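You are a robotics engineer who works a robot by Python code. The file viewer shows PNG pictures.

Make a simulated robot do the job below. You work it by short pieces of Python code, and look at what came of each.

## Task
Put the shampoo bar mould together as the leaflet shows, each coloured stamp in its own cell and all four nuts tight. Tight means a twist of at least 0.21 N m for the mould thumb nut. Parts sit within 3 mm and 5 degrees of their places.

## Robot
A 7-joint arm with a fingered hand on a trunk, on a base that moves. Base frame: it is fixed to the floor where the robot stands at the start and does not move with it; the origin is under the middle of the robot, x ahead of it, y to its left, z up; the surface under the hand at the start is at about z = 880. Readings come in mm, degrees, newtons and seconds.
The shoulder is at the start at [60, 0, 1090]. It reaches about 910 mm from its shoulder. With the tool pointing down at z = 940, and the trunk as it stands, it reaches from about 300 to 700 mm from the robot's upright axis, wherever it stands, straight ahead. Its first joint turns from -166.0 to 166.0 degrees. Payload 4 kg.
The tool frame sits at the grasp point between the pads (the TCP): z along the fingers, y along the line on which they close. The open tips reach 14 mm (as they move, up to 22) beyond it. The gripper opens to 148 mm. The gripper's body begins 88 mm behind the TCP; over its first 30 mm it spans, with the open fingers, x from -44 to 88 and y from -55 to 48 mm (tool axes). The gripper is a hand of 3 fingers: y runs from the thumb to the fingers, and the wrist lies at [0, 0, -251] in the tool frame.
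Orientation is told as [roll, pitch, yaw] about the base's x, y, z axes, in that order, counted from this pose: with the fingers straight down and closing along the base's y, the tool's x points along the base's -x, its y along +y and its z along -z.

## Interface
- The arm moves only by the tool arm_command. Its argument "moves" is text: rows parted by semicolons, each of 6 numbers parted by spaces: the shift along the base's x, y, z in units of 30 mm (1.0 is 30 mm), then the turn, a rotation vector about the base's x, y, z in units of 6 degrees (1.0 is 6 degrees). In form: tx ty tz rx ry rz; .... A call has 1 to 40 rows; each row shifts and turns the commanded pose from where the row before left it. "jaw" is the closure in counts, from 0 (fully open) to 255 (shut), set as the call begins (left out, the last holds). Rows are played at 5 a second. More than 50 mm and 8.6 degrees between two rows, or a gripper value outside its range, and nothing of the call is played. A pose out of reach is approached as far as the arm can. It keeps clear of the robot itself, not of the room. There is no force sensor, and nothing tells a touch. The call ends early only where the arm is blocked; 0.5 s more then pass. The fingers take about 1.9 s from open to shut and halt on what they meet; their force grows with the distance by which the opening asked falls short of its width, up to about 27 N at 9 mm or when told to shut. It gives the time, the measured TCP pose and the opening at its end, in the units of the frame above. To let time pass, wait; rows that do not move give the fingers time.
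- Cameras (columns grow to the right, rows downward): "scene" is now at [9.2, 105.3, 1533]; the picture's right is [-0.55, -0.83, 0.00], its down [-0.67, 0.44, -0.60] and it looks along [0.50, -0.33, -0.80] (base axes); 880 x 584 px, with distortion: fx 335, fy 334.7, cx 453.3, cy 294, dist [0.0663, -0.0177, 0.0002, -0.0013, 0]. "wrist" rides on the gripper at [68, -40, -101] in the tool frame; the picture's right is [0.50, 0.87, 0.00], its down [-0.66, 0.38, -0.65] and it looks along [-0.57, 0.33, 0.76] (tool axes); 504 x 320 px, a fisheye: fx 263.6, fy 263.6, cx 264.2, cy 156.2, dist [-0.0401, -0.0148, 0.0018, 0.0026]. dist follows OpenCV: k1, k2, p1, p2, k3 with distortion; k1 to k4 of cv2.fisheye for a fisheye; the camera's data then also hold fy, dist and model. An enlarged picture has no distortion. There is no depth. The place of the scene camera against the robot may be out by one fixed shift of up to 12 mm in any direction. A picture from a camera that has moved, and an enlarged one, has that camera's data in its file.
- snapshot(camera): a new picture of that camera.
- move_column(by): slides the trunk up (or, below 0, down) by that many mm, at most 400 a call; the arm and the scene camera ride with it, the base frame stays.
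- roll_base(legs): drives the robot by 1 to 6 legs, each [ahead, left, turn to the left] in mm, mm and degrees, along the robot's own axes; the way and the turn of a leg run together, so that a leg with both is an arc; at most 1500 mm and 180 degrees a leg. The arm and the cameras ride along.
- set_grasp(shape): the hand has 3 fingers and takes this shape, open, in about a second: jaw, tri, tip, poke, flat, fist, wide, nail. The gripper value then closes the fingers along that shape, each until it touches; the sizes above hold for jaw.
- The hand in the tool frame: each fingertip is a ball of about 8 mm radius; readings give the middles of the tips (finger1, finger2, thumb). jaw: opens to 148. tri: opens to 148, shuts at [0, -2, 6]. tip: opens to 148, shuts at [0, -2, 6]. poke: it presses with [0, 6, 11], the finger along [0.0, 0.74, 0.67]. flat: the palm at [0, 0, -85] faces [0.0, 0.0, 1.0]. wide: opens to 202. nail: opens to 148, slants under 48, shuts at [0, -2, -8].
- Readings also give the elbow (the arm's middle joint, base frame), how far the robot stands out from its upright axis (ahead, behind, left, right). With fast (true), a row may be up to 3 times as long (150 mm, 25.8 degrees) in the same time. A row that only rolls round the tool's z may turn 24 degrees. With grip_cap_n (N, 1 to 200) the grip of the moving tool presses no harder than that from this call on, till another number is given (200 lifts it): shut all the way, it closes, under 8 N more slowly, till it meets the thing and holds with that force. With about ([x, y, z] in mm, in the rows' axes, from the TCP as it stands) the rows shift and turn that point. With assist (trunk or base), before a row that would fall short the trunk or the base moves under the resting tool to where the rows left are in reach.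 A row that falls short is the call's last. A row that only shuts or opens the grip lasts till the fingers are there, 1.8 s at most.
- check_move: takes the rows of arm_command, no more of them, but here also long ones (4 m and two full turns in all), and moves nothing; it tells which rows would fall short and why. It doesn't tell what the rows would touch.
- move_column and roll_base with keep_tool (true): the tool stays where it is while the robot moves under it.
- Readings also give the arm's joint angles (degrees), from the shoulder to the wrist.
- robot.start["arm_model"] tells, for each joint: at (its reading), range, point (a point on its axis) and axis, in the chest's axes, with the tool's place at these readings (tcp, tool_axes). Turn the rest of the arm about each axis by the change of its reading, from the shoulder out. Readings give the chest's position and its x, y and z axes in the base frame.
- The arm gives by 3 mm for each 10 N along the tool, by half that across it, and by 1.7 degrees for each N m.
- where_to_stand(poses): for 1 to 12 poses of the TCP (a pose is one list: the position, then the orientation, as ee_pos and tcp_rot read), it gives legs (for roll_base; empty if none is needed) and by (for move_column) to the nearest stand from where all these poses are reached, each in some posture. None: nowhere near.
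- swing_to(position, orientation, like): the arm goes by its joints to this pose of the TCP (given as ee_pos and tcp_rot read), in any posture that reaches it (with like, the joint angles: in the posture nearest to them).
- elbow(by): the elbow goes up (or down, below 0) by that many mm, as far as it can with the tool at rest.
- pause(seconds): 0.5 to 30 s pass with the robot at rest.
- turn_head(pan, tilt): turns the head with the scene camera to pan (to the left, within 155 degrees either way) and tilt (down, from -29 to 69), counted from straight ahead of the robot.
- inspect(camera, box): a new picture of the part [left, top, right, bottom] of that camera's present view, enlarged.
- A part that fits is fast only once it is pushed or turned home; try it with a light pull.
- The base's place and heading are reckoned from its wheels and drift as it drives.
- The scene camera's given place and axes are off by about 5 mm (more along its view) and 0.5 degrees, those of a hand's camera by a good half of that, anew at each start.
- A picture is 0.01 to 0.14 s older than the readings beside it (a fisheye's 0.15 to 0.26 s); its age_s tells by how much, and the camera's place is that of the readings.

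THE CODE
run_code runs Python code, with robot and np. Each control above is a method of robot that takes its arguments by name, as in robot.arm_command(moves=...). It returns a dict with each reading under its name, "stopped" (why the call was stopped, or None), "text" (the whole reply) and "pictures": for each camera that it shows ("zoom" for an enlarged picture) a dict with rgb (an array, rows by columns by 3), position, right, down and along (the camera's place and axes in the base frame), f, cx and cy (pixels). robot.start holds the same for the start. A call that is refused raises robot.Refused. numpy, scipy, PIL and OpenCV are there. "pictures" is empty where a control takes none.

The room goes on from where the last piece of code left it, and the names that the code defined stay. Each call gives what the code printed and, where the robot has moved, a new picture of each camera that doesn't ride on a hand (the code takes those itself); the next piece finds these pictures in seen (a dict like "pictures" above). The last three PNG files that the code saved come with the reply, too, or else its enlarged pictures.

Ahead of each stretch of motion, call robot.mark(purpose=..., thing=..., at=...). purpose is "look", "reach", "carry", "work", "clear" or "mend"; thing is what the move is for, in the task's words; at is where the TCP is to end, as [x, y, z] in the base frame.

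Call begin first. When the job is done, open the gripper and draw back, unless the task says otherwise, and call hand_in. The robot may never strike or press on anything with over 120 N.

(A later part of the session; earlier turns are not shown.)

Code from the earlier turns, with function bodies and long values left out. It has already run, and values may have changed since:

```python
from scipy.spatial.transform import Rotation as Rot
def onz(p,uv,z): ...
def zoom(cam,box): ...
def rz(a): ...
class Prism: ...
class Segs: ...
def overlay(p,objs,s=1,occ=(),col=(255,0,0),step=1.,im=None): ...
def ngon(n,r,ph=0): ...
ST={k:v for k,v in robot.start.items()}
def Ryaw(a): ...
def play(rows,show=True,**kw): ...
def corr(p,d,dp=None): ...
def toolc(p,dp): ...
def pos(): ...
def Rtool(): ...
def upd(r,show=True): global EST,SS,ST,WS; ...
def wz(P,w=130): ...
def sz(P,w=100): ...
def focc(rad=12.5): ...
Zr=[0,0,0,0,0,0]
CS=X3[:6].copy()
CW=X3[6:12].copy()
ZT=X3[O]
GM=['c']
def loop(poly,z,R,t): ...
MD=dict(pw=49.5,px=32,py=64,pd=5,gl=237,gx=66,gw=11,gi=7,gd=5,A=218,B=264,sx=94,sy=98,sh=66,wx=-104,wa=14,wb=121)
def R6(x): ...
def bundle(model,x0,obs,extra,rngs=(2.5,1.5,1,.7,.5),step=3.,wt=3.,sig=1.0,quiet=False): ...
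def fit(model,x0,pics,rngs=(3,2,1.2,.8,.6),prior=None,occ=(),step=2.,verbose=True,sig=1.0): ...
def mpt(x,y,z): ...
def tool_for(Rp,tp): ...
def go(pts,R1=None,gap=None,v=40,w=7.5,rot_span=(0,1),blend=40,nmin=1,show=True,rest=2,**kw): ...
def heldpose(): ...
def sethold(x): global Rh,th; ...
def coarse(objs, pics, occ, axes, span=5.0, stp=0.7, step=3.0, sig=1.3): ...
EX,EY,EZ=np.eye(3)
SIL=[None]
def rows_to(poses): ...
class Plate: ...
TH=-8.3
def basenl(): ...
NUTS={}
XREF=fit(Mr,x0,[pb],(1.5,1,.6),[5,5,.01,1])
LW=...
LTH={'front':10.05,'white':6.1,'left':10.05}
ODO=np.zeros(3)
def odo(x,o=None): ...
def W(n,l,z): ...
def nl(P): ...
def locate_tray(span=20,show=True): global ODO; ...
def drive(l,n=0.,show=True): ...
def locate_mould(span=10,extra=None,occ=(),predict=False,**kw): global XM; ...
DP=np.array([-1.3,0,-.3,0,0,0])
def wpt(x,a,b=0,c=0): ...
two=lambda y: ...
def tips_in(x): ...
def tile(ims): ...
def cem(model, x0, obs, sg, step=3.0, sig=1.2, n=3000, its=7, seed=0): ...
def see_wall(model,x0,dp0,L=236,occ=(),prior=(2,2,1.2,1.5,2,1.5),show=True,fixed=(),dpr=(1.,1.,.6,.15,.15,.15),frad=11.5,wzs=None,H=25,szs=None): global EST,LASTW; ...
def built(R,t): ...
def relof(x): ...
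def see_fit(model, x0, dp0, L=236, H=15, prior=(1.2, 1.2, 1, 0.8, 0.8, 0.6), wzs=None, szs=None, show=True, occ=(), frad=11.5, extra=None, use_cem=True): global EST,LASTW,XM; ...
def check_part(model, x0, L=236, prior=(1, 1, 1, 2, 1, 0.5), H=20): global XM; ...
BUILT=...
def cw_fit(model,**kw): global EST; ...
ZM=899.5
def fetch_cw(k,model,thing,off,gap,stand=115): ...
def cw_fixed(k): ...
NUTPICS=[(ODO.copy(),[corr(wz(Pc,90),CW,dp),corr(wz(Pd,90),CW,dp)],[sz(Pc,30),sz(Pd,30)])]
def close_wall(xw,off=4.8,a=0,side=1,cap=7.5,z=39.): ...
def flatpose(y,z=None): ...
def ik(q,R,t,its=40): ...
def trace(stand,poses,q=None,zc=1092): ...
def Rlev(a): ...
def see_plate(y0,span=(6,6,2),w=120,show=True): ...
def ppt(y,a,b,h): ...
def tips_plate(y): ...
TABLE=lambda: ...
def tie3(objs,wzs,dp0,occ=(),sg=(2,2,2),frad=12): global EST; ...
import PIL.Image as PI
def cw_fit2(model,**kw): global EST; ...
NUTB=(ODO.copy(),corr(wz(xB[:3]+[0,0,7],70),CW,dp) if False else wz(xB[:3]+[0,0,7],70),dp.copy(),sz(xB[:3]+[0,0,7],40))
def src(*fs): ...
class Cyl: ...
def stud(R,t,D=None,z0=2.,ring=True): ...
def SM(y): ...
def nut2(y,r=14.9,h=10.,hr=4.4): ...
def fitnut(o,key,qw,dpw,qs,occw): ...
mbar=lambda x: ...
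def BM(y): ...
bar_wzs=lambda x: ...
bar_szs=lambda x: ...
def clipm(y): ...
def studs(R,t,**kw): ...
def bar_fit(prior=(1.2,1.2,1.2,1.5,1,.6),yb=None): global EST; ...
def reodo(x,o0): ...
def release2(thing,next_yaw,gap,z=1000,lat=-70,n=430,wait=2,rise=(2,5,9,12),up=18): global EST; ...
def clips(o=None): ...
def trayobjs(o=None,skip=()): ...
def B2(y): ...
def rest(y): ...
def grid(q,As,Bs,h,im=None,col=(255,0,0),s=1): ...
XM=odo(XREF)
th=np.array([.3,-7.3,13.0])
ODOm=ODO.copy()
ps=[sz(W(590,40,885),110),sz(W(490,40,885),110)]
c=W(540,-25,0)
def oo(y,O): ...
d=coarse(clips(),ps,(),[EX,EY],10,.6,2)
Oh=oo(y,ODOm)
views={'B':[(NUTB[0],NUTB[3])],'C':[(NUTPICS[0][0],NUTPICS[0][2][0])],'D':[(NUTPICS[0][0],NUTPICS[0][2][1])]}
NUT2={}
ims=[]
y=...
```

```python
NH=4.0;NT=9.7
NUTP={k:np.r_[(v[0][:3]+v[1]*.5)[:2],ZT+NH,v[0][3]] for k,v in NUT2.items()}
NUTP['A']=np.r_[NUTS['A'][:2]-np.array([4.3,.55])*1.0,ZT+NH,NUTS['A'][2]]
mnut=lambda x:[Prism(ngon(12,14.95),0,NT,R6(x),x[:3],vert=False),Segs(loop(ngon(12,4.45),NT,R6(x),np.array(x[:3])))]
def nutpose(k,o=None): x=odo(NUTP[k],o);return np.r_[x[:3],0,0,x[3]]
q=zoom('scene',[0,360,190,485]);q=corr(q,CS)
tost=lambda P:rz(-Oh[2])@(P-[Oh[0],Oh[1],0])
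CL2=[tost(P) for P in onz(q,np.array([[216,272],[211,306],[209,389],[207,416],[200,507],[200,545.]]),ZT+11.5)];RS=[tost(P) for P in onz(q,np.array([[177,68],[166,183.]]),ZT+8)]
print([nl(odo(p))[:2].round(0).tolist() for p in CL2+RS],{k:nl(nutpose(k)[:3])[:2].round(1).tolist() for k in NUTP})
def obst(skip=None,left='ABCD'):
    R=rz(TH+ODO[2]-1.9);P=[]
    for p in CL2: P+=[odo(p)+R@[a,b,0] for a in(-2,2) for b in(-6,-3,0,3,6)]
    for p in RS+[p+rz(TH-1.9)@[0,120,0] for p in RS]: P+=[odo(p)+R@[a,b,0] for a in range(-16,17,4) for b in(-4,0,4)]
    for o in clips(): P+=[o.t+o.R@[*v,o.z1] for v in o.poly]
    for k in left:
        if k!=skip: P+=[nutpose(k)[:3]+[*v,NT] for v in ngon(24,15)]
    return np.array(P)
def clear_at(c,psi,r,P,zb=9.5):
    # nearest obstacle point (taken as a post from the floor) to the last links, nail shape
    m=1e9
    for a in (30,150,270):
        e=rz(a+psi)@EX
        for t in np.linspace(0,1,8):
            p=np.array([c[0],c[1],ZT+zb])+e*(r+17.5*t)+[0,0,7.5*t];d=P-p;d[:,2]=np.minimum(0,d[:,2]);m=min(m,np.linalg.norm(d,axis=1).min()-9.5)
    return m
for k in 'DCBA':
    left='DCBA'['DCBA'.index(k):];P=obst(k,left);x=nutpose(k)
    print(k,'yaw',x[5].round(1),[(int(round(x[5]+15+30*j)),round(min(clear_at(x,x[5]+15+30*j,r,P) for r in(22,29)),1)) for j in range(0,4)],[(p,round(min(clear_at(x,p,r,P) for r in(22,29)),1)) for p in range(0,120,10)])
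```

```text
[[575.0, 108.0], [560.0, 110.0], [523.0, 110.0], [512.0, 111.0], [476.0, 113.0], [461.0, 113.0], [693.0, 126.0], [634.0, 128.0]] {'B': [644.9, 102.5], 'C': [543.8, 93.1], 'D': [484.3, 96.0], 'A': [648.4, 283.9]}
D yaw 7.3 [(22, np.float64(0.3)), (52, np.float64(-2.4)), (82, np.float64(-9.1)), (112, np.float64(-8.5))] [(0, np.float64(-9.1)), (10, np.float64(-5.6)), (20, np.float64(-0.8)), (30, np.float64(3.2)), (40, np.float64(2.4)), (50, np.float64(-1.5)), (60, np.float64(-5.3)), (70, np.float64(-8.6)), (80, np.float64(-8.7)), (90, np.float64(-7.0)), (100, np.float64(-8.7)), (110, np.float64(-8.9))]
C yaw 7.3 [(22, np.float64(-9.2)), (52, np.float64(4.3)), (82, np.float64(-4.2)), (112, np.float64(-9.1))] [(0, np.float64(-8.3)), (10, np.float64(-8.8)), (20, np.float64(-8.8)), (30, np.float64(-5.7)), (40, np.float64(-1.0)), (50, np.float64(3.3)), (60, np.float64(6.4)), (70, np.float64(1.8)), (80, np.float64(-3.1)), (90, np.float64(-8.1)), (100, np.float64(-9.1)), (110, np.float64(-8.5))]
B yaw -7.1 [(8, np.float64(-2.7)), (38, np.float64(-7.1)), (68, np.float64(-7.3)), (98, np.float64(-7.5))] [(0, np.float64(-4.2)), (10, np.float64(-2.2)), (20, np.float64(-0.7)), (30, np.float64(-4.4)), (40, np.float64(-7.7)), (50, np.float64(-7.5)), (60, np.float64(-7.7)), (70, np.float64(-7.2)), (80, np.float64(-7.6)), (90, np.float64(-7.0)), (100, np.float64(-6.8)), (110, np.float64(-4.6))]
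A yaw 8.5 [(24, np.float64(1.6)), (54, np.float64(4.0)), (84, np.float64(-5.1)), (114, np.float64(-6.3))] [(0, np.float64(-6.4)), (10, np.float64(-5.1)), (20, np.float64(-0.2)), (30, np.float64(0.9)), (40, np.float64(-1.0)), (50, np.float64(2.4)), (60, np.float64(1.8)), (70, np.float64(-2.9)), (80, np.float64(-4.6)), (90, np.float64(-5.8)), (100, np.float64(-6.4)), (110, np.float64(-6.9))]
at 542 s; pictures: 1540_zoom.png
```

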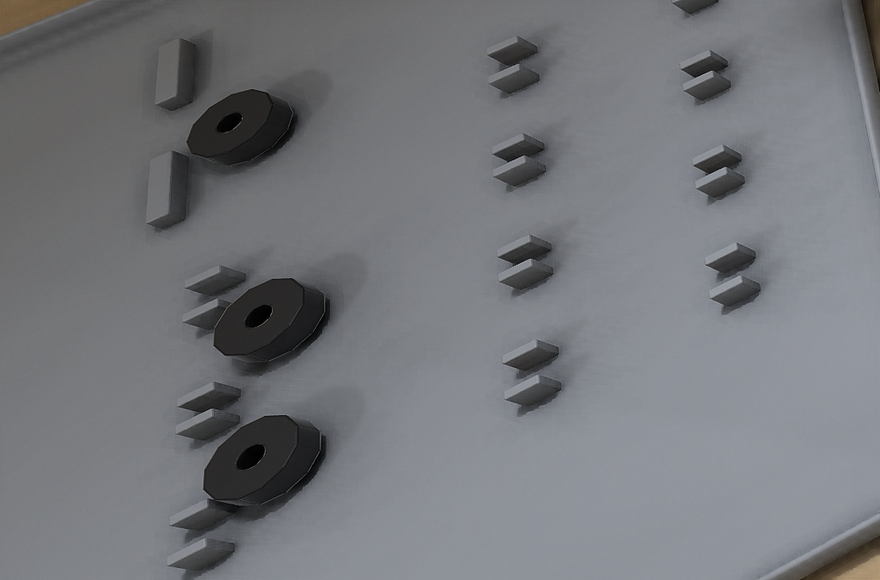

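```python
LEFT=list('DCBA')
def trayobjs(o=None,skip=()): return clips(o)+[ob for k in LEFT if k not in skip for ob in mnut(nutpose(k,o))]
def locate_nut(k,show=True):
    x0=nutpose(k);q=sz(x0[:3]+[0,0,5],45);O_=focc(13);GM[0]='h';SIL[0]=None;M=lambda y:mnut([y[0],y[1],x0[2],0,0,y[2]]);y0=x0[[0,1,5]]
    try:
        y=cem(M,y0,[((lambda y:q),O_)],[1.5,1.5,3],step=1.,n=1200);y=fit(M,y,[q],(1,.6,.4),[2,2,5],O_,1.)
    except Exception as e: print('hidden',e);y=y0
    print('shift',y-y0)
    if show: overlay(q,M(y),1,O_,step=1.5).save('b.png')
    return np.array([y[0],y[1],x0[2],0,0,y[2]])
robot.mark(purpose='reach',thing='mould thumb nut',at=[*map(float,nutpose('D')[:2]),ZT+1.5])
drive(215);locate_tray(span=24);xn=locate_nut('D');locA=locate_nut('A',False)
```

```text
t 546.4 pos [427.8, 87.7, 999.8] cam [427.16  88.05 999.83] rot [0.1, -0.1, 80.9] [ 0.13  0.14 80.97] gap 44.4 tips [[26.3, 15.2, 5.4], [-26.8, 15.4, 5.9], [-0.1, -30.2, 6.1]] 
 q [-106.3, -49.3, -89.3, 116.6, -52.2, 73.6, -138.3] base [0.3, 186.9, -4.8] chest [0.6, 190.0, 1101.8] stop None
drift [-17.58 -18.3    2.93] robot at [ -1.38 209.09] heading 0.5661912979406147
[(77, 0.1)]
fit [473.65  31.7    7.28] sd [0.07 0.08 1.4 ]
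shift [ 0.11 -0.25 -0.1 ]
[(147, 0.13)]
fit [654.29 203.79  16.7 ] sd [0.06 0.05 1.09]
shift [-0.23  0.1   8.13]
at 546 s; pictures: scene, c.png, b.png
```

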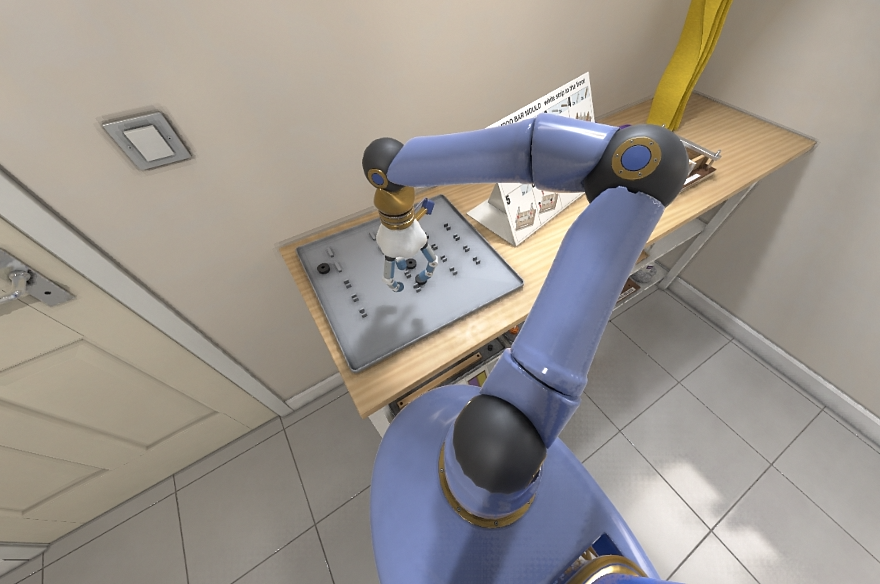

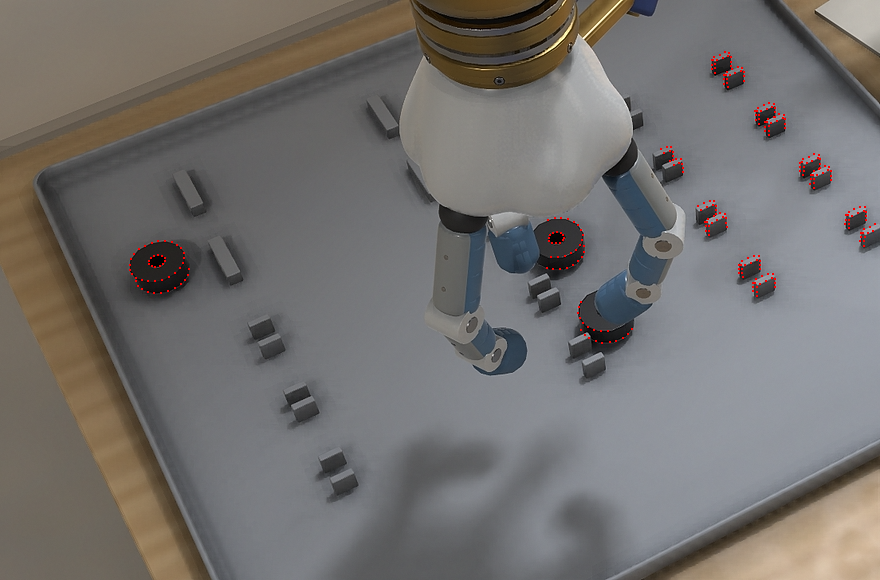

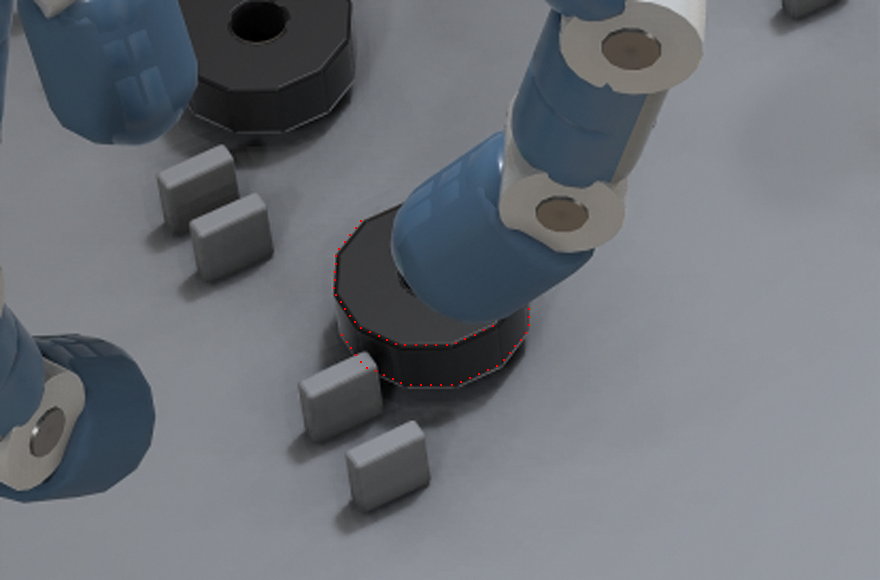

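```python
def tie_nut(xn,dp0,k=None,sg=(1.5,1.5,1.)):
    ob=mnut(xn)+[o for j in LEFT if j!=k for o in mnut(nutpose(j))]
    return tie3(ob,[(xn[:3]+[0,0,6],85),(xn[:3]+[0,0,6],190)],dp0,sg=sg,frad=10.5)
upd(robot.set_grasp(shape='nail'),False);EST=toolc(WS,DP)
t=np.r_[xn[:2],ZT+14];go([t+[0,0,40],t],Ryaw(27.5),gap=40,v=20,blend=25,rot_span=(0,.75),nmin=11)
dp=tie_nut(xn,DP,'D');print('tool',pos()-np.r_[xn[:2],ZT]);PI.fromarray(sz(xn[:3]+[0,0,10],60)['rgb']).save('b.png')
```

```text
t 550.5 pos [475.3, 31.7, 895.9] cam [474.98  31.53 895.11] rot [0.1, 0.2, 27.5] [ 0.03  0.18 27.37] gap 40.2 tips [[23.8, 14.0, -8.6], [-24.9, 14.0, -8.5], [-0.3, -27.7, -7.8]] 
 q [-118.0, -53.0, -114.3, 108.2, -57.2, 60.2, -93.4] base [0.3, 186.6, -4.8] chest [0.5, 189.7, 1101.8] stop None
[(97, 0.05), (161, 0.12)]
hand [-0.45  1.06  1.07  0.    0.   -0.04] sd [0.08 0.11 0.18]
tool [ 0.88  0.88 13.82]
at 551 s; pictures: scene, a.png, b.png
```

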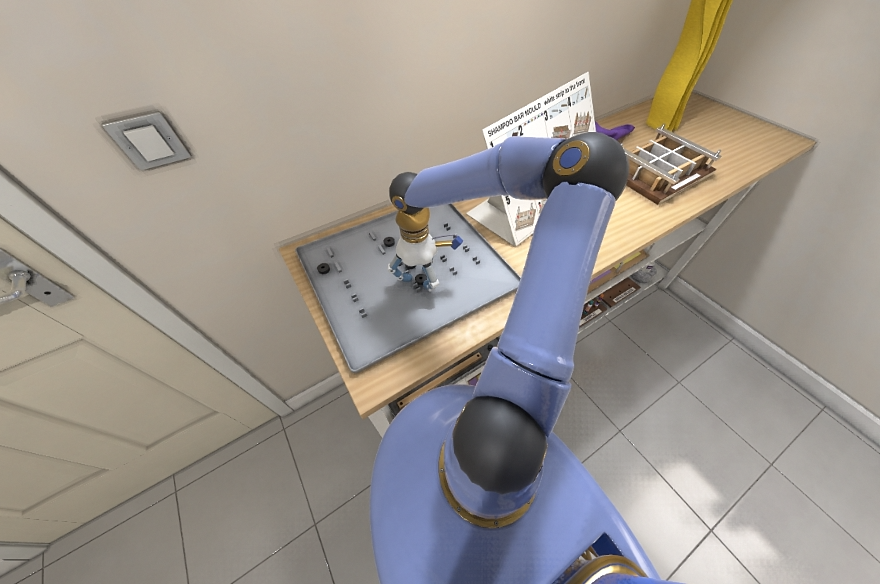

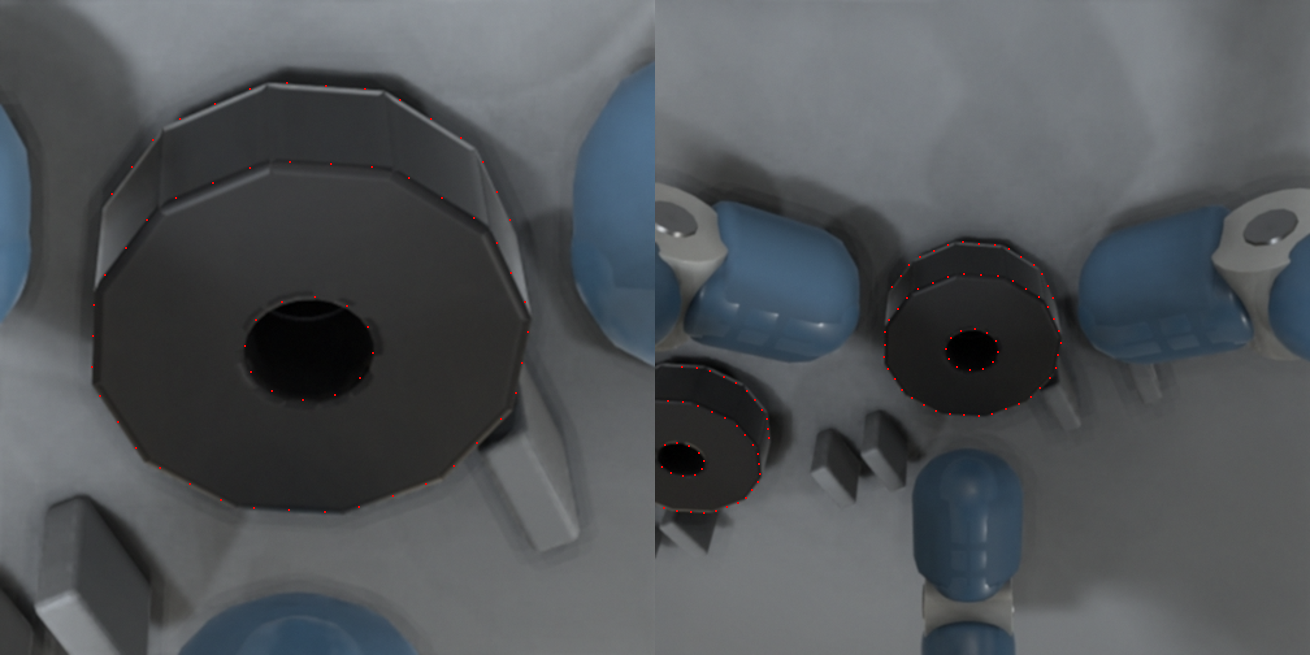

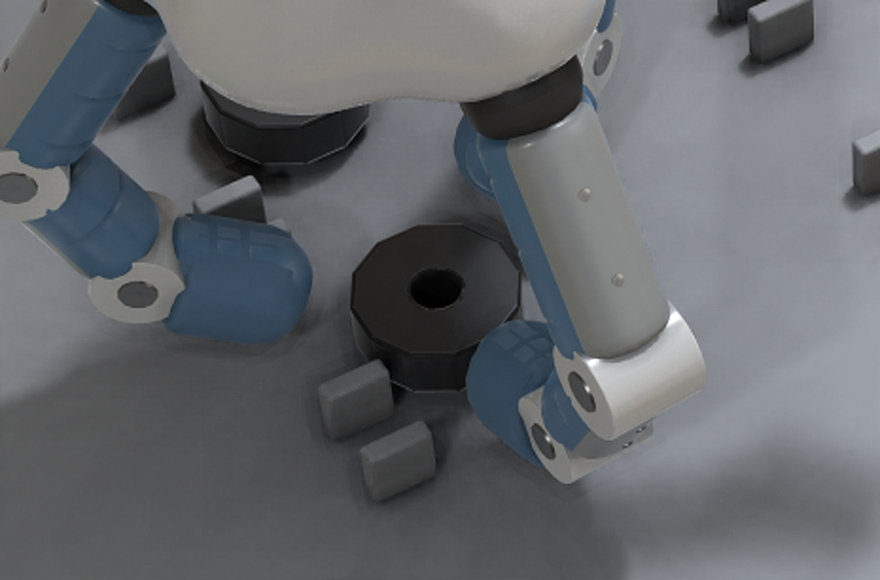

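```python
def see_nut(x0,dp0,prior=(1,1,1.2,3,3,3),extra=(),show=True):
    return see_wall(mnut,x0,dp0,L=30,H=5,prior=prior,wzs=[(wpt(x0,0,0,6),90)],szs=[(wpt(x0,0,0,6),36)],frad=10,dpr=(.7,.7,.5,.1,.1,.1),fixed=extra,show=show)
go([np.r_[xn[:2],ZT+1.6]],None,v=5,rest=1,show=False)
play([Zr]*6,jaw=255,grip_cap_n=5);EST=toolc(WS,dp);print(tips_in(xn));sethold(xn)
LEFT.remove('D');robot.mark(purpose='carry',thing='mould thumb nut',at=list(map(float,pos()+[0,0,30])))
play([[0,0,d,0,0,0] for d in (3,7,8,8,4)]+[Zr,Zr],jaw=255,grip_cap_n=6);EST=toolc(WS,dp)
xh,dp=see_nut(heldpose(),dp)
```

```text
t 553.9 pos [474.2, 30.3, 885.6] cam [474.33  30.51 886.28] rot [0.1, 0.1, 27.5] [-0.01  0.09 27.47] gap 26.8 tips [[17.8, 10.4, -8.6], [-17.7, 10.0, -8.4], [-0.3, -20.6, -8.1]] 
 q [-118.3, -54.0, -115.4, 108.6, -58.5, 59.1, -92.8] base [0.3, 186.6, -4.8] chest [0.5, 189.7, 1101.8] stop None
[[-20.1, 3.5, 9.6], [13.4, 15.3, 9.4], [7.6, -19.4, 9.1]]
t 555.4 pos [475.2, 31.2, 915.7] cam [474.03  30.51 914.64] rot [0.1, 0.2, 27.5] [ 0.1   0.19 27.34] gap 26.2 tips [[17.7, 9.7, -8.7], [-17.7, 10.9, -7.4], [0.7, -21.4, -9.1]] 
 q [-116.9, -51.0, -112.7, 108.0, -54.7, 61.5, -94.9] base [0.3, 186.6, -4.8] chest [0.6, 189.7, 1101.6] stop None
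[(80, 0.05), (65, 0.07)]
part [473.09  30.88 916.46  -1.05   1.43   8.8 ] 
hand [-1.7   0.89  0.36  0.01 -0.   -0.04] in tool [-0.45 -0.81 -1.47] [ 0.64  1.48 18.51] 
tips in part [[-20.7, 4.1, 6.8], [12.5, 16.5, 6.5], [5.3, -20.0, 7.5]]
at 555 s; pictures: scene, a.png, b.png
```

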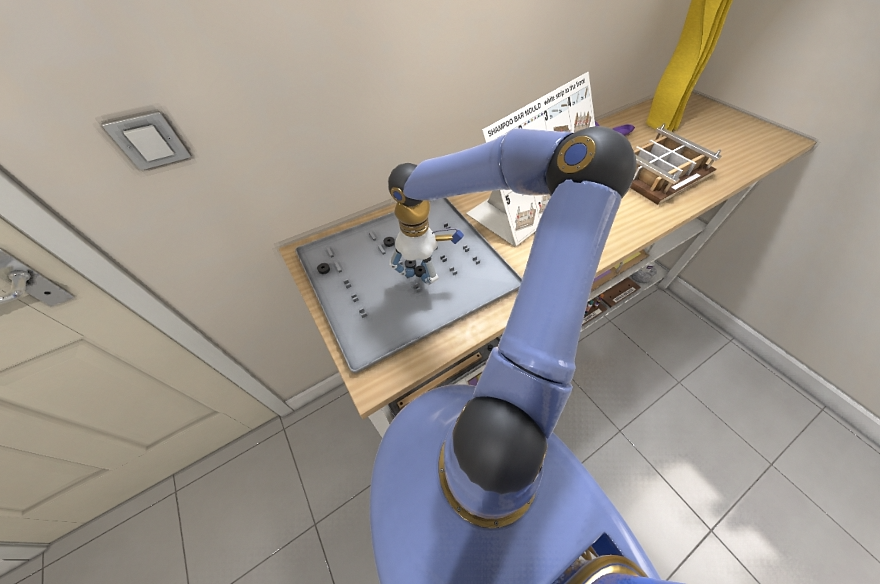

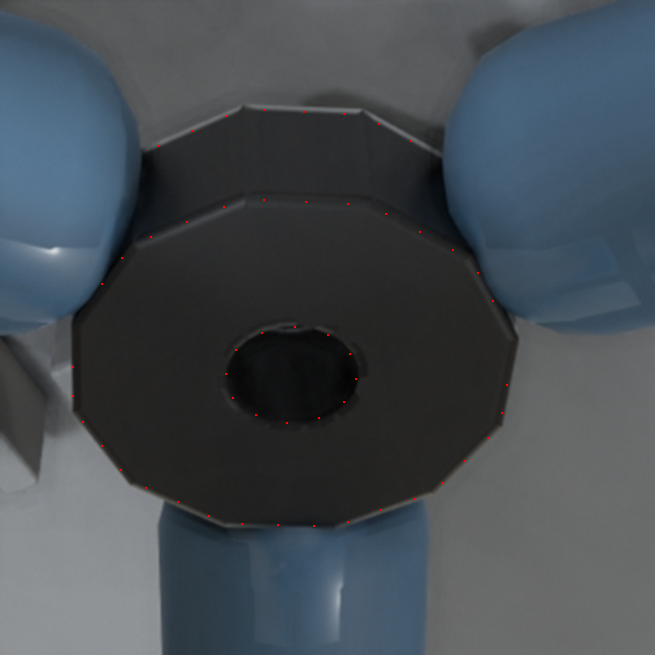

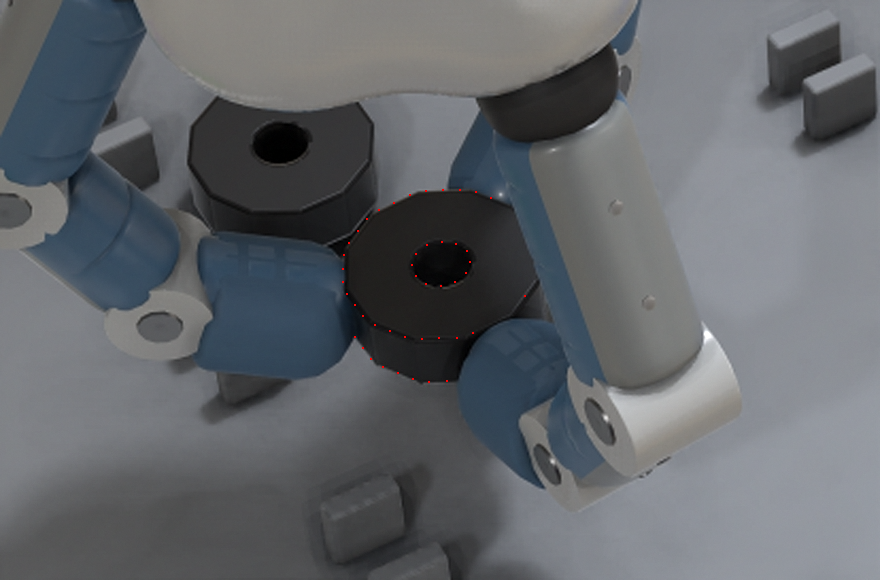

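```python
STUD={'FL':(-94,98),'BL':(94,98),'FR':(-94,-98),'BR':(94,-98)}
def carry_nut(s,stand,yaw,n=None,z=992):
    global XM,EST
    XM=odo(XREF);P=mpt(*STUD[s],0);robot.mark(purpose='carry',thing='mould thumb nut',at=list(map(float,mpt(*STUD[s],66))))
    n0,l0,_=nl(P);q=W(n or min(n0,435),basenl()[1]+l0-stand,z)
    go([pos()+[0,0,40],q],Ryaw(ST['robot x, y, heading'][2]+yaw),v=28,w=8.3,blend=35,rest=0,show=False);print(ST['finger_gap'],ST['joint angles'])
    drive(stand);EST=toolc(WS,DP)
    locate_mould(span=24,predict=True,occ=mnut(heldpose())+[Plate()],pockets=[],grooves=[],extra=built);EST=toolc(WS,DP)
    return see_nut(heldpose(),DP)
xh,dp=carry_nut('FL',-540,80);print(relof(xh),ST["joints allow a turn about the tool's z of"])
```

```text
26.5 [-86.0, -49.1, -83.5, 126.4, -52.5, 71.0, -141.8]
t 562.5 pos [284.5, -717.0, 992.6] cam [ 284.07 -717.42  992.17] rot [-0.4, -0.4, 75.0] [-0.31 -0.32 75.04] gap 26.1 tips [[16.7, 8.5, -7.9], [-17.8, 10.1, -8.4], [0.1, -20.7, -7.8]] 
 q [-86.0, -49.2, -83.5, 126.3, -52.4, 71.0, -141.8] base [-72.4, -555.0, -5.1] chest [-71.5, -554.9, 1101.9] stop None
mould [ 373.62 -827.42  899.46   -5.22] drift [-13.69 -22.99   2.94] robot at [  -7.86 -534.99]
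[(73, 0.09), (76, 0.08)]
part [ 284.33 -716.23  993.21   -2.42    0.25   56.  ] 
hand [-0.58  0.58 -0.21  0.01 -0.   -0.  ] in tool [-0.81 -0.66 -1.24] [ 0.52  2.69 19.03] 
tips in part [[-19.8, 2.8, 5.8], [12.2, 15.6, 8.0], [5.4, -19.3, 6.5]]
[-99.04 102.6   93.74  -2.43   0.03  61.22] [360.0, -40.0]
at 562 s; pictures: scene, c.png, a.png, b.png
```

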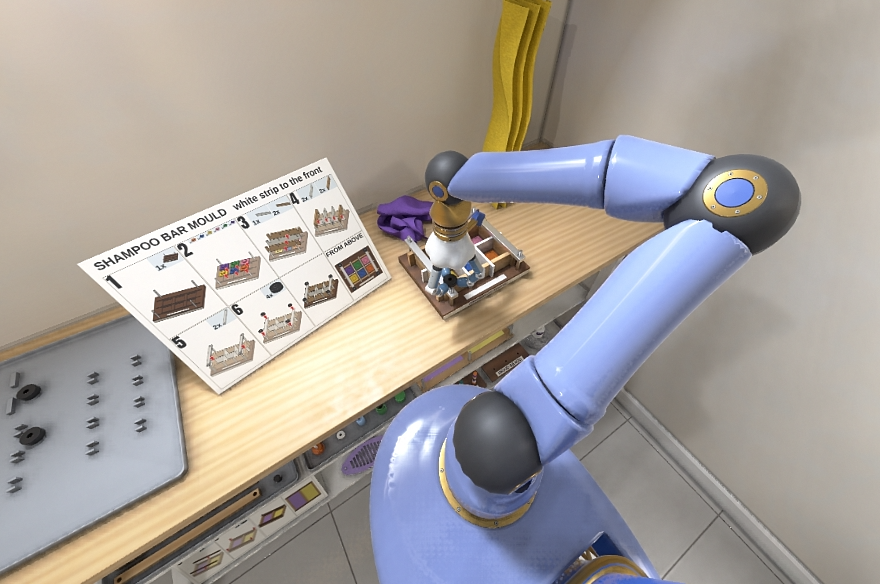

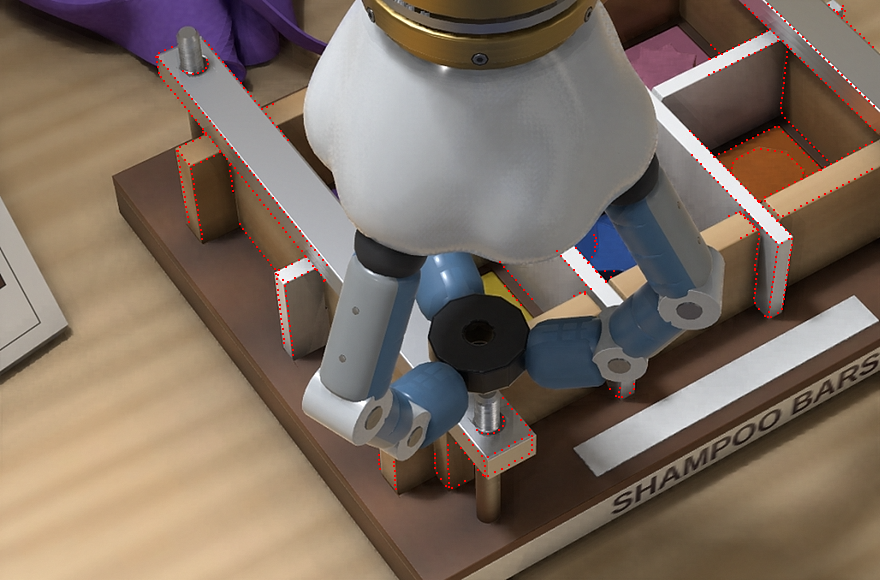

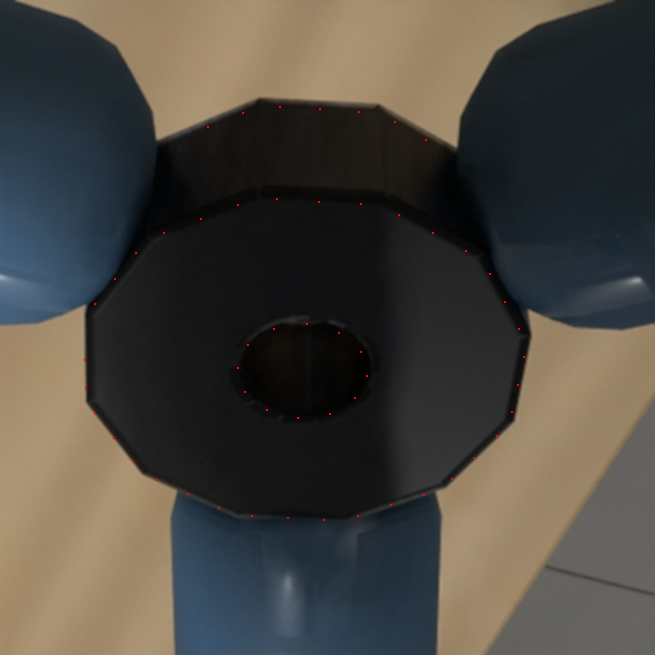

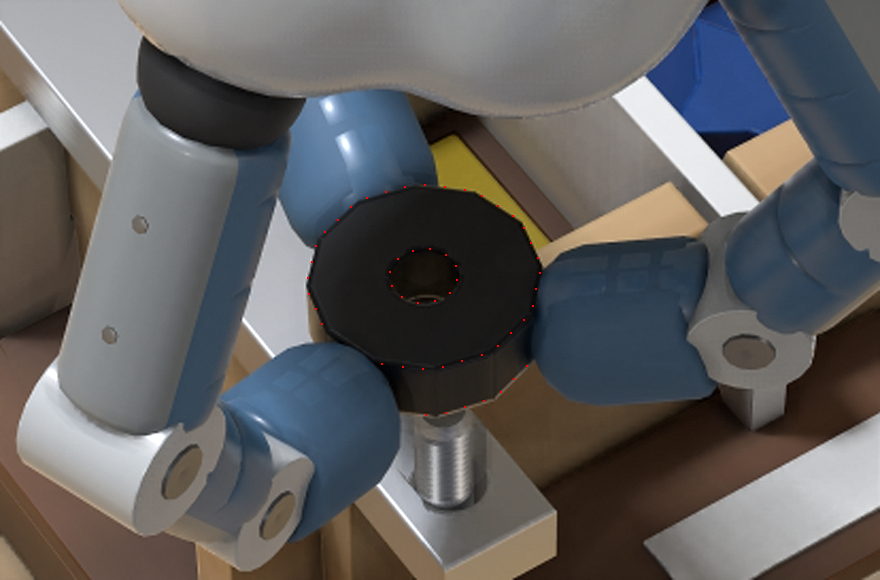

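```python
class NearTop:
    # leaves out the faint near upper edge of a nut
    def __init__(s,R,t): s.R=R;s.t=np.array(t,float)
    def segs(s): return np.zeros((0,2,3))
    def hides(s,X,C):
        Xl=(X-s.t)@s.R;c=(C-s.t)@s.R-Xl;rr=np.hypot(Xl[:,0],Xl[:,1])
        return (abs(Xl[:,2]-NT)<.02)&(abs(rr-14.7)<.5)&((Xl[:,:2]*c[:,:2]).sum(1)/(rr+1e-9)/np.hypot(c[:,0],c[:,1])>-.05)
mnut=lambda x:[Prism(ngon(12,15.0),0.1,NT,R6(x),x[:3],vert=False),Segs(loop(ngon(12,4.45),NT+.1,R6(x),np.array(x[:3]))),NearTop(R6(x),x[:3])]
xh,dp=see_nut(heldpose(),dp,show=False)
def nut_fit(s,x0=None,prior=(1,1,1,2,2,3)):
    global EST
    EST=toolc(WS,dp);x=heldpose() if x0 is None else x0;P=mpt(*STUD[s],50)
    r=see_fit(mnut,x,dp,L=0,H=5,prior=prior,wzs=[(wpt(x,0,0,5),90),(P,230)],szs=[(wpt(x,0,0,-3),40)],frad=10,extra=lambda R,t:studs(R,t,ring=False,z0=51))
    print('off stud',(r[2][:2]-STUD[s]).round(2));return r
def nut_goal(s,z,level=1.):
    x=heldpose();R=Rot.from_rotvec(-np.radians([x[3],x[4],0])*level).as_matrix()@R6(x);return tool_for(R,mpt(*STUD[s],z))
Rg,tg=nut_goal('FL',74.5,.5);go([tg+[0,0,8],tg],Rg,v=8,w=2,blend=6);xh,dp,rel=nut_fit('FL')
```

```text
[(56, 0.07), (53, 0.03)]
part [ 284.31 -716.05  993.22   -0.9     0.4    56.32] 
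hand [-0.6   1.25 -0.45  0.   -0.   -0.  ] in tool [-0.35 -0.79 -1.5 ] [-0.25  1.36 18.71] 
tips in part [[-19.3, 3.3, 5.9], [12.9, 15.9, 7.2], [5.8, -19.0, 6.5]]
t 563.8 pos [287.7, -721.4, 971.8] cam [ 287.75 -720.67  972.71] rot [-0.5, -0.8, 75.0] [-0.4  -0.73 75.08] gap 26.2 tips [[16.7, 8.5, -7.9], [-17.8, 10.1, -8.4], [0.1, -20.7, -7.8]] 
 q [-87.5, -50.5, -87.2, 126.6, -54.9, 68.8, -141.6] base [-72.4, -554.7, -5.1] chest [-71.4, -554.4, 1101.9] stop None
[(54, 0.07), (386, 0.18), (216, 0.1), (1069, 0.17)]
mould [ 373.79 -827.77  898.91   -5.09] hand [-0.37 -0.52  0.27 -0.25  0.27 -0.06] 
in tool [-0.35 -0.81 -1.61] [-0.1   1.24 18.65] 
in mould frame [-94.67  98.68  75.68  -0.75   0.23  61.45] ends [[-94.67, 98.68, 75.68], [-94.67, 98.68, 75.68]]
off stud [-0.67  0.68]
at 564 s; pictures: scene, a.png, b.png
```

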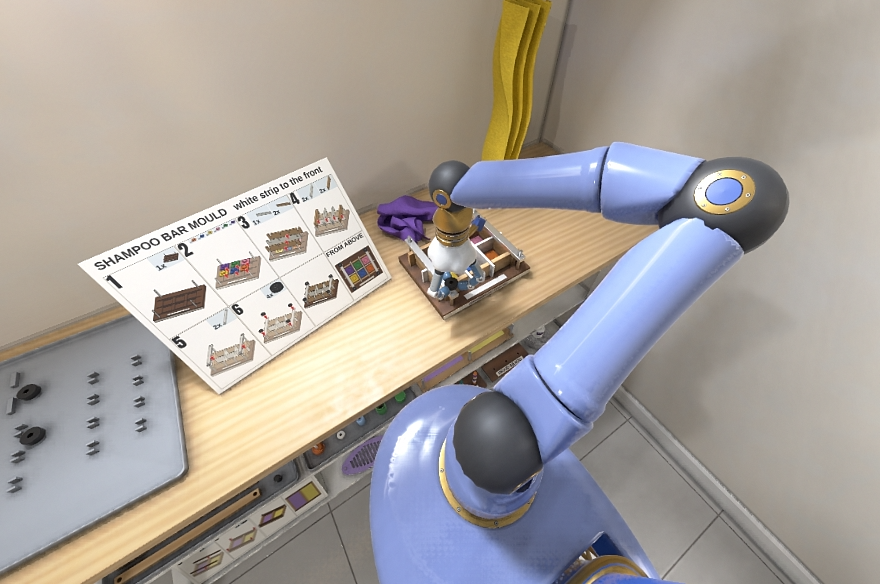

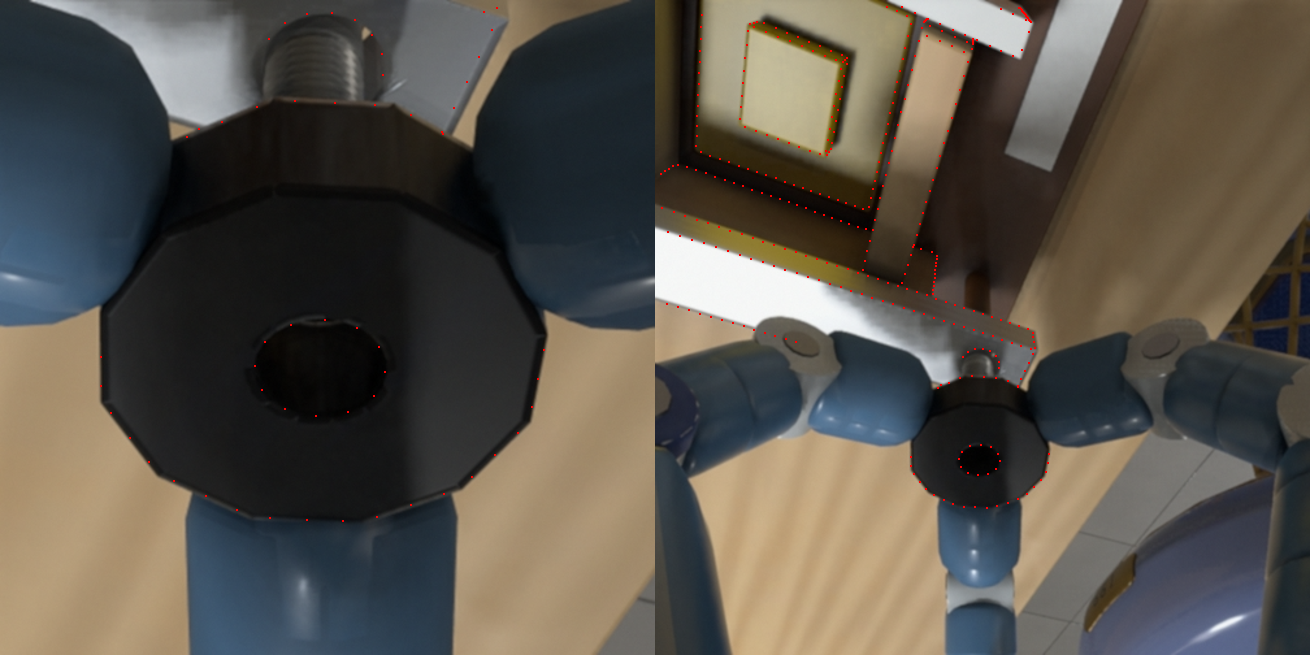

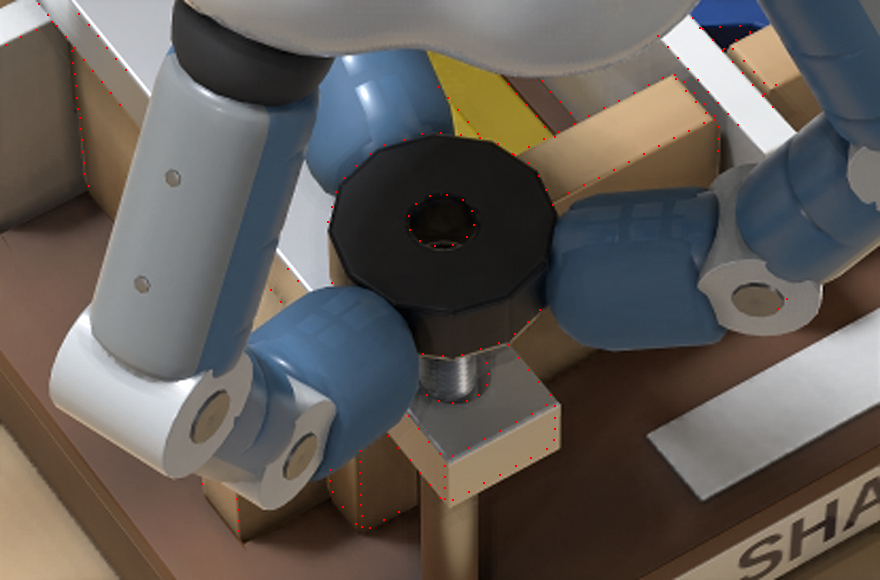

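```python
MD['sh']=46
def nut_stud(s,x0=None,prior=(1,1,1,1.5,1.5,3),show=True):
    # nut against the stud itself, in both cameras
    global EST
    EST=toolc(WS,dp);x=heldpose() if x0 is None else x0;P=mpt(*STUD[s],0);O_=focc(10);GM[0]='h';SIL[0]=None
    pw=wz(wpt(x,0,0,-2),95);ps=sz(wpt(x,0,0,-3),36);R=rz(XM[3])
    M=lambda y:mnut(y[:6])+stud(R,P+[y[12],y[13],0],z0=52,ring=False);Y0=np.r_[x,dp,0,0];pr=np.r_[prior,.6,.6,.3,.05,.05,.05,.3,.3]
    obs=[((lambda y:corr(pw,CW,y[6:12])),O_),((lambda y:ps),O_)]
    y,sd=bundle(M,Y0,obs,lambda y:(y-Y0)/pr,(.9,.6,.45),.8)
    off=(y[:3]-P-[y[12],y[13],0])@R;print('nut on stud',off.round(2),'sd',sd[:3],'tilt',y[3:5],'yaw',y[5],'hand',y[6:9],'stud',y[12:])
    if show: tile([overlay(corr(pw,CW,y[6:12]),M(y),1.15,O_,step=1.5),overlay(ps,M(y),1,O_,step=1.5)]).save('a.png')
    return y,off
y,off=nut_stud('FL')
```

```text
[(111, 0.06), (103, 0.04)]
nut on stud [-0.72  0.73 75.57] sd [0.18 0.15 0.27] tilt [-0.36  0.42] yaw 56.369388894151285 hand [-0.51 -0.59  0.17] stud [-0.11 -0.06]
at 564 s; pictures: a.png
```

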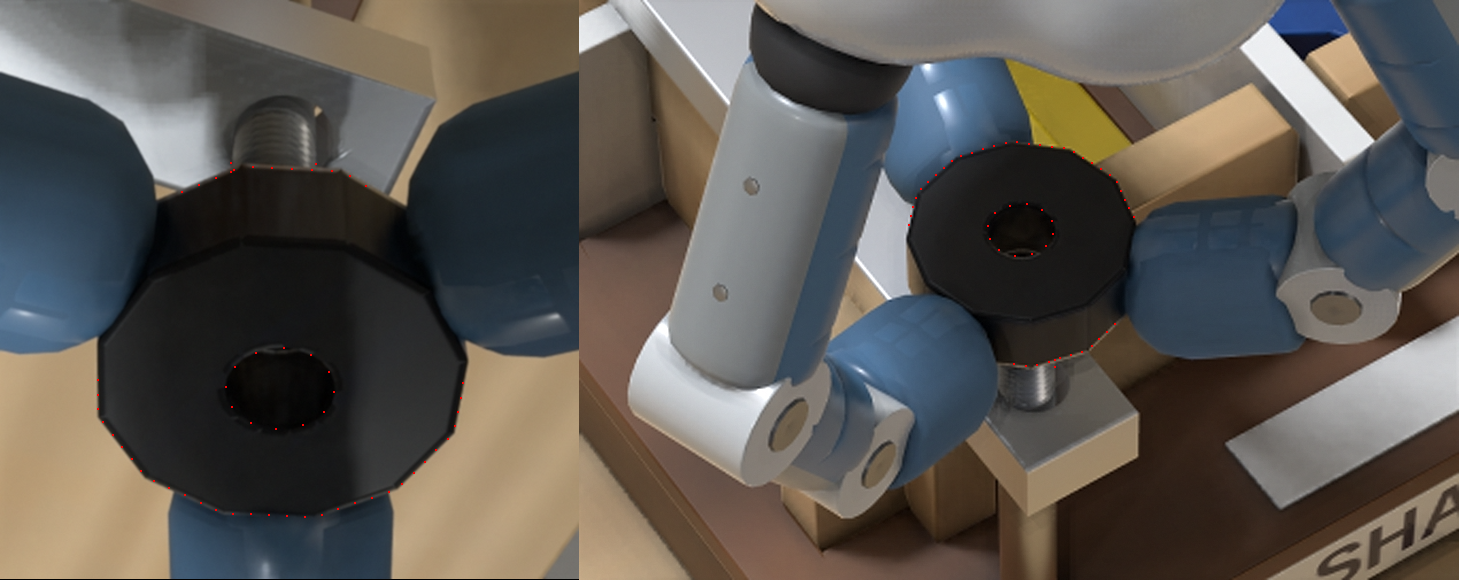

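```python
EST=toolc(WS,dp);x=heldpose();R=Rtool();P=[]
for i,z in enumerate((73.8,72,70.3,68.6,67.2)):
    t=mpt(*STUD['FL'],z);t[:2]=x[:2]+(t[:2]-x[:2])*min(1,(i+1)/2);P.append((R,t-R@th))
play(list(rows_to(P))+[Zr,Zr]);xh,dp,rel=nut_fit('FL',prior=(1,1,1.5,2,2,3))
```

```text
t 565.4 pos [290.1, -722.6, 964.3] cam [ 289.17 -722.04  963.77] rot [-0.5, -0.8, 75.0] [-0.43 -0.8  74.98] gap 25.9 tips [[16.7, 8.5, -7.9], [-18.1, 9.9, -9.3], [0.1, -20.7, -7.8]] 
 q [-88.3, -50.9, -88.7, 126.9, -56.0, 67.8, -141.1] base [-72.4, -554.7, -5.1] chest [-71.5, -554.4, 1101.9] stop None
[(53, 0.06), (334, 0.15), (201, 0.1), (1080, 0.18)]
mould [ 373.9  -827.95  898.64   -5.06] hand [-0.29  0.14  0.57 -0.38  0.33  0.11] 
in tool [-0.26 -0.67 -1.79] [-0.38  1.46 18.77] 
in mould frame [-93.34  98.27  67.5   -0.94   0.58  61.37] ends [[-93.34, 98.27, 67.5], [-93.34, 98.27, 67.5]]
off stud [0.66 0.27]
at 565 s; pictures: scene, a.png, b.png
```

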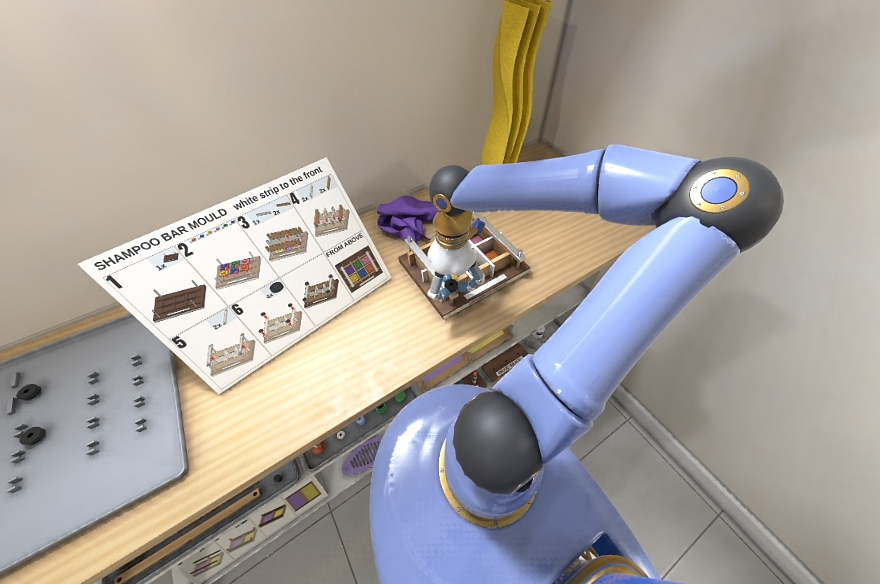

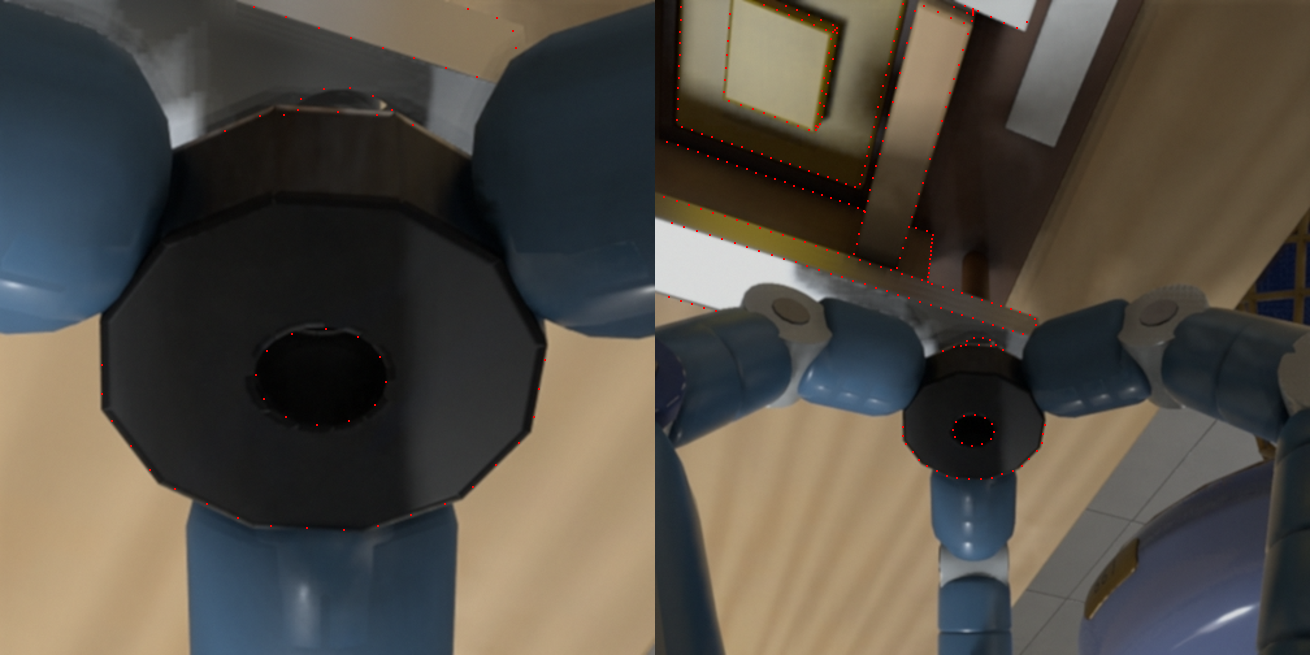

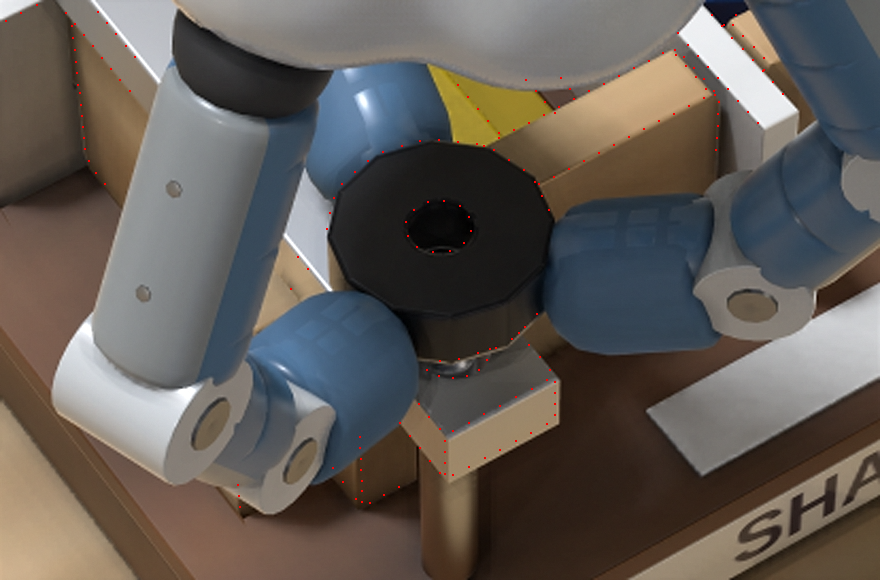

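```python
robot.mark(purpose='work',thing='mould thumb nut',at=list(map(float,pos()+[0,0,-3])))
play([[-.15,-.05,-1,0,0,0],[-.15,-.05,-1,0,0,0],[0,0,-1,0,0,0],Zr,Zr]);xh,dp,rel=nut_fit('FL',prior=(1,1,2,2,2,3))
```

```text
t 566.5 pos [289.1, -722.6, 961.0] cam [ 288.07 -721.    960.84] rot [-0.5, -0.8, 75.0] [-0.37 -0.82 75.06] gap 25.9 tips [[16.7, 8.5, -7.9], [-18.1, 9.9, -9.3], [0.1, -20.7, -7.8]] 
 q [-88.4, -51.1, -89.2, 127.2, -56.5, 67.4, -140.9] base [-72.4, -554.7, -5.1] chest [-71.5, -554.5, 1101.9] stop None
[(56, 0.06), (330, 0.14), (168, 0.09), (1069, 0.18)]
mould [ 373.96 -828.1   898.46   -5.04] hand [ 0.4  -1.29  0.35 -0.5   0.37  0.12] 
in tool [-0.48 -0.65 -1.55] [-0.42  1.68 18.41] 
in mould frame [-93.75  98.24  64.28  -1.23   0.76  61.81] ends [[-93.75, 98.24, 64.28], [-93.75, 98.24, 64.28]]
off stud [0.25 0.24]
at 567 s; pictures: scene, a.png, b.png
```

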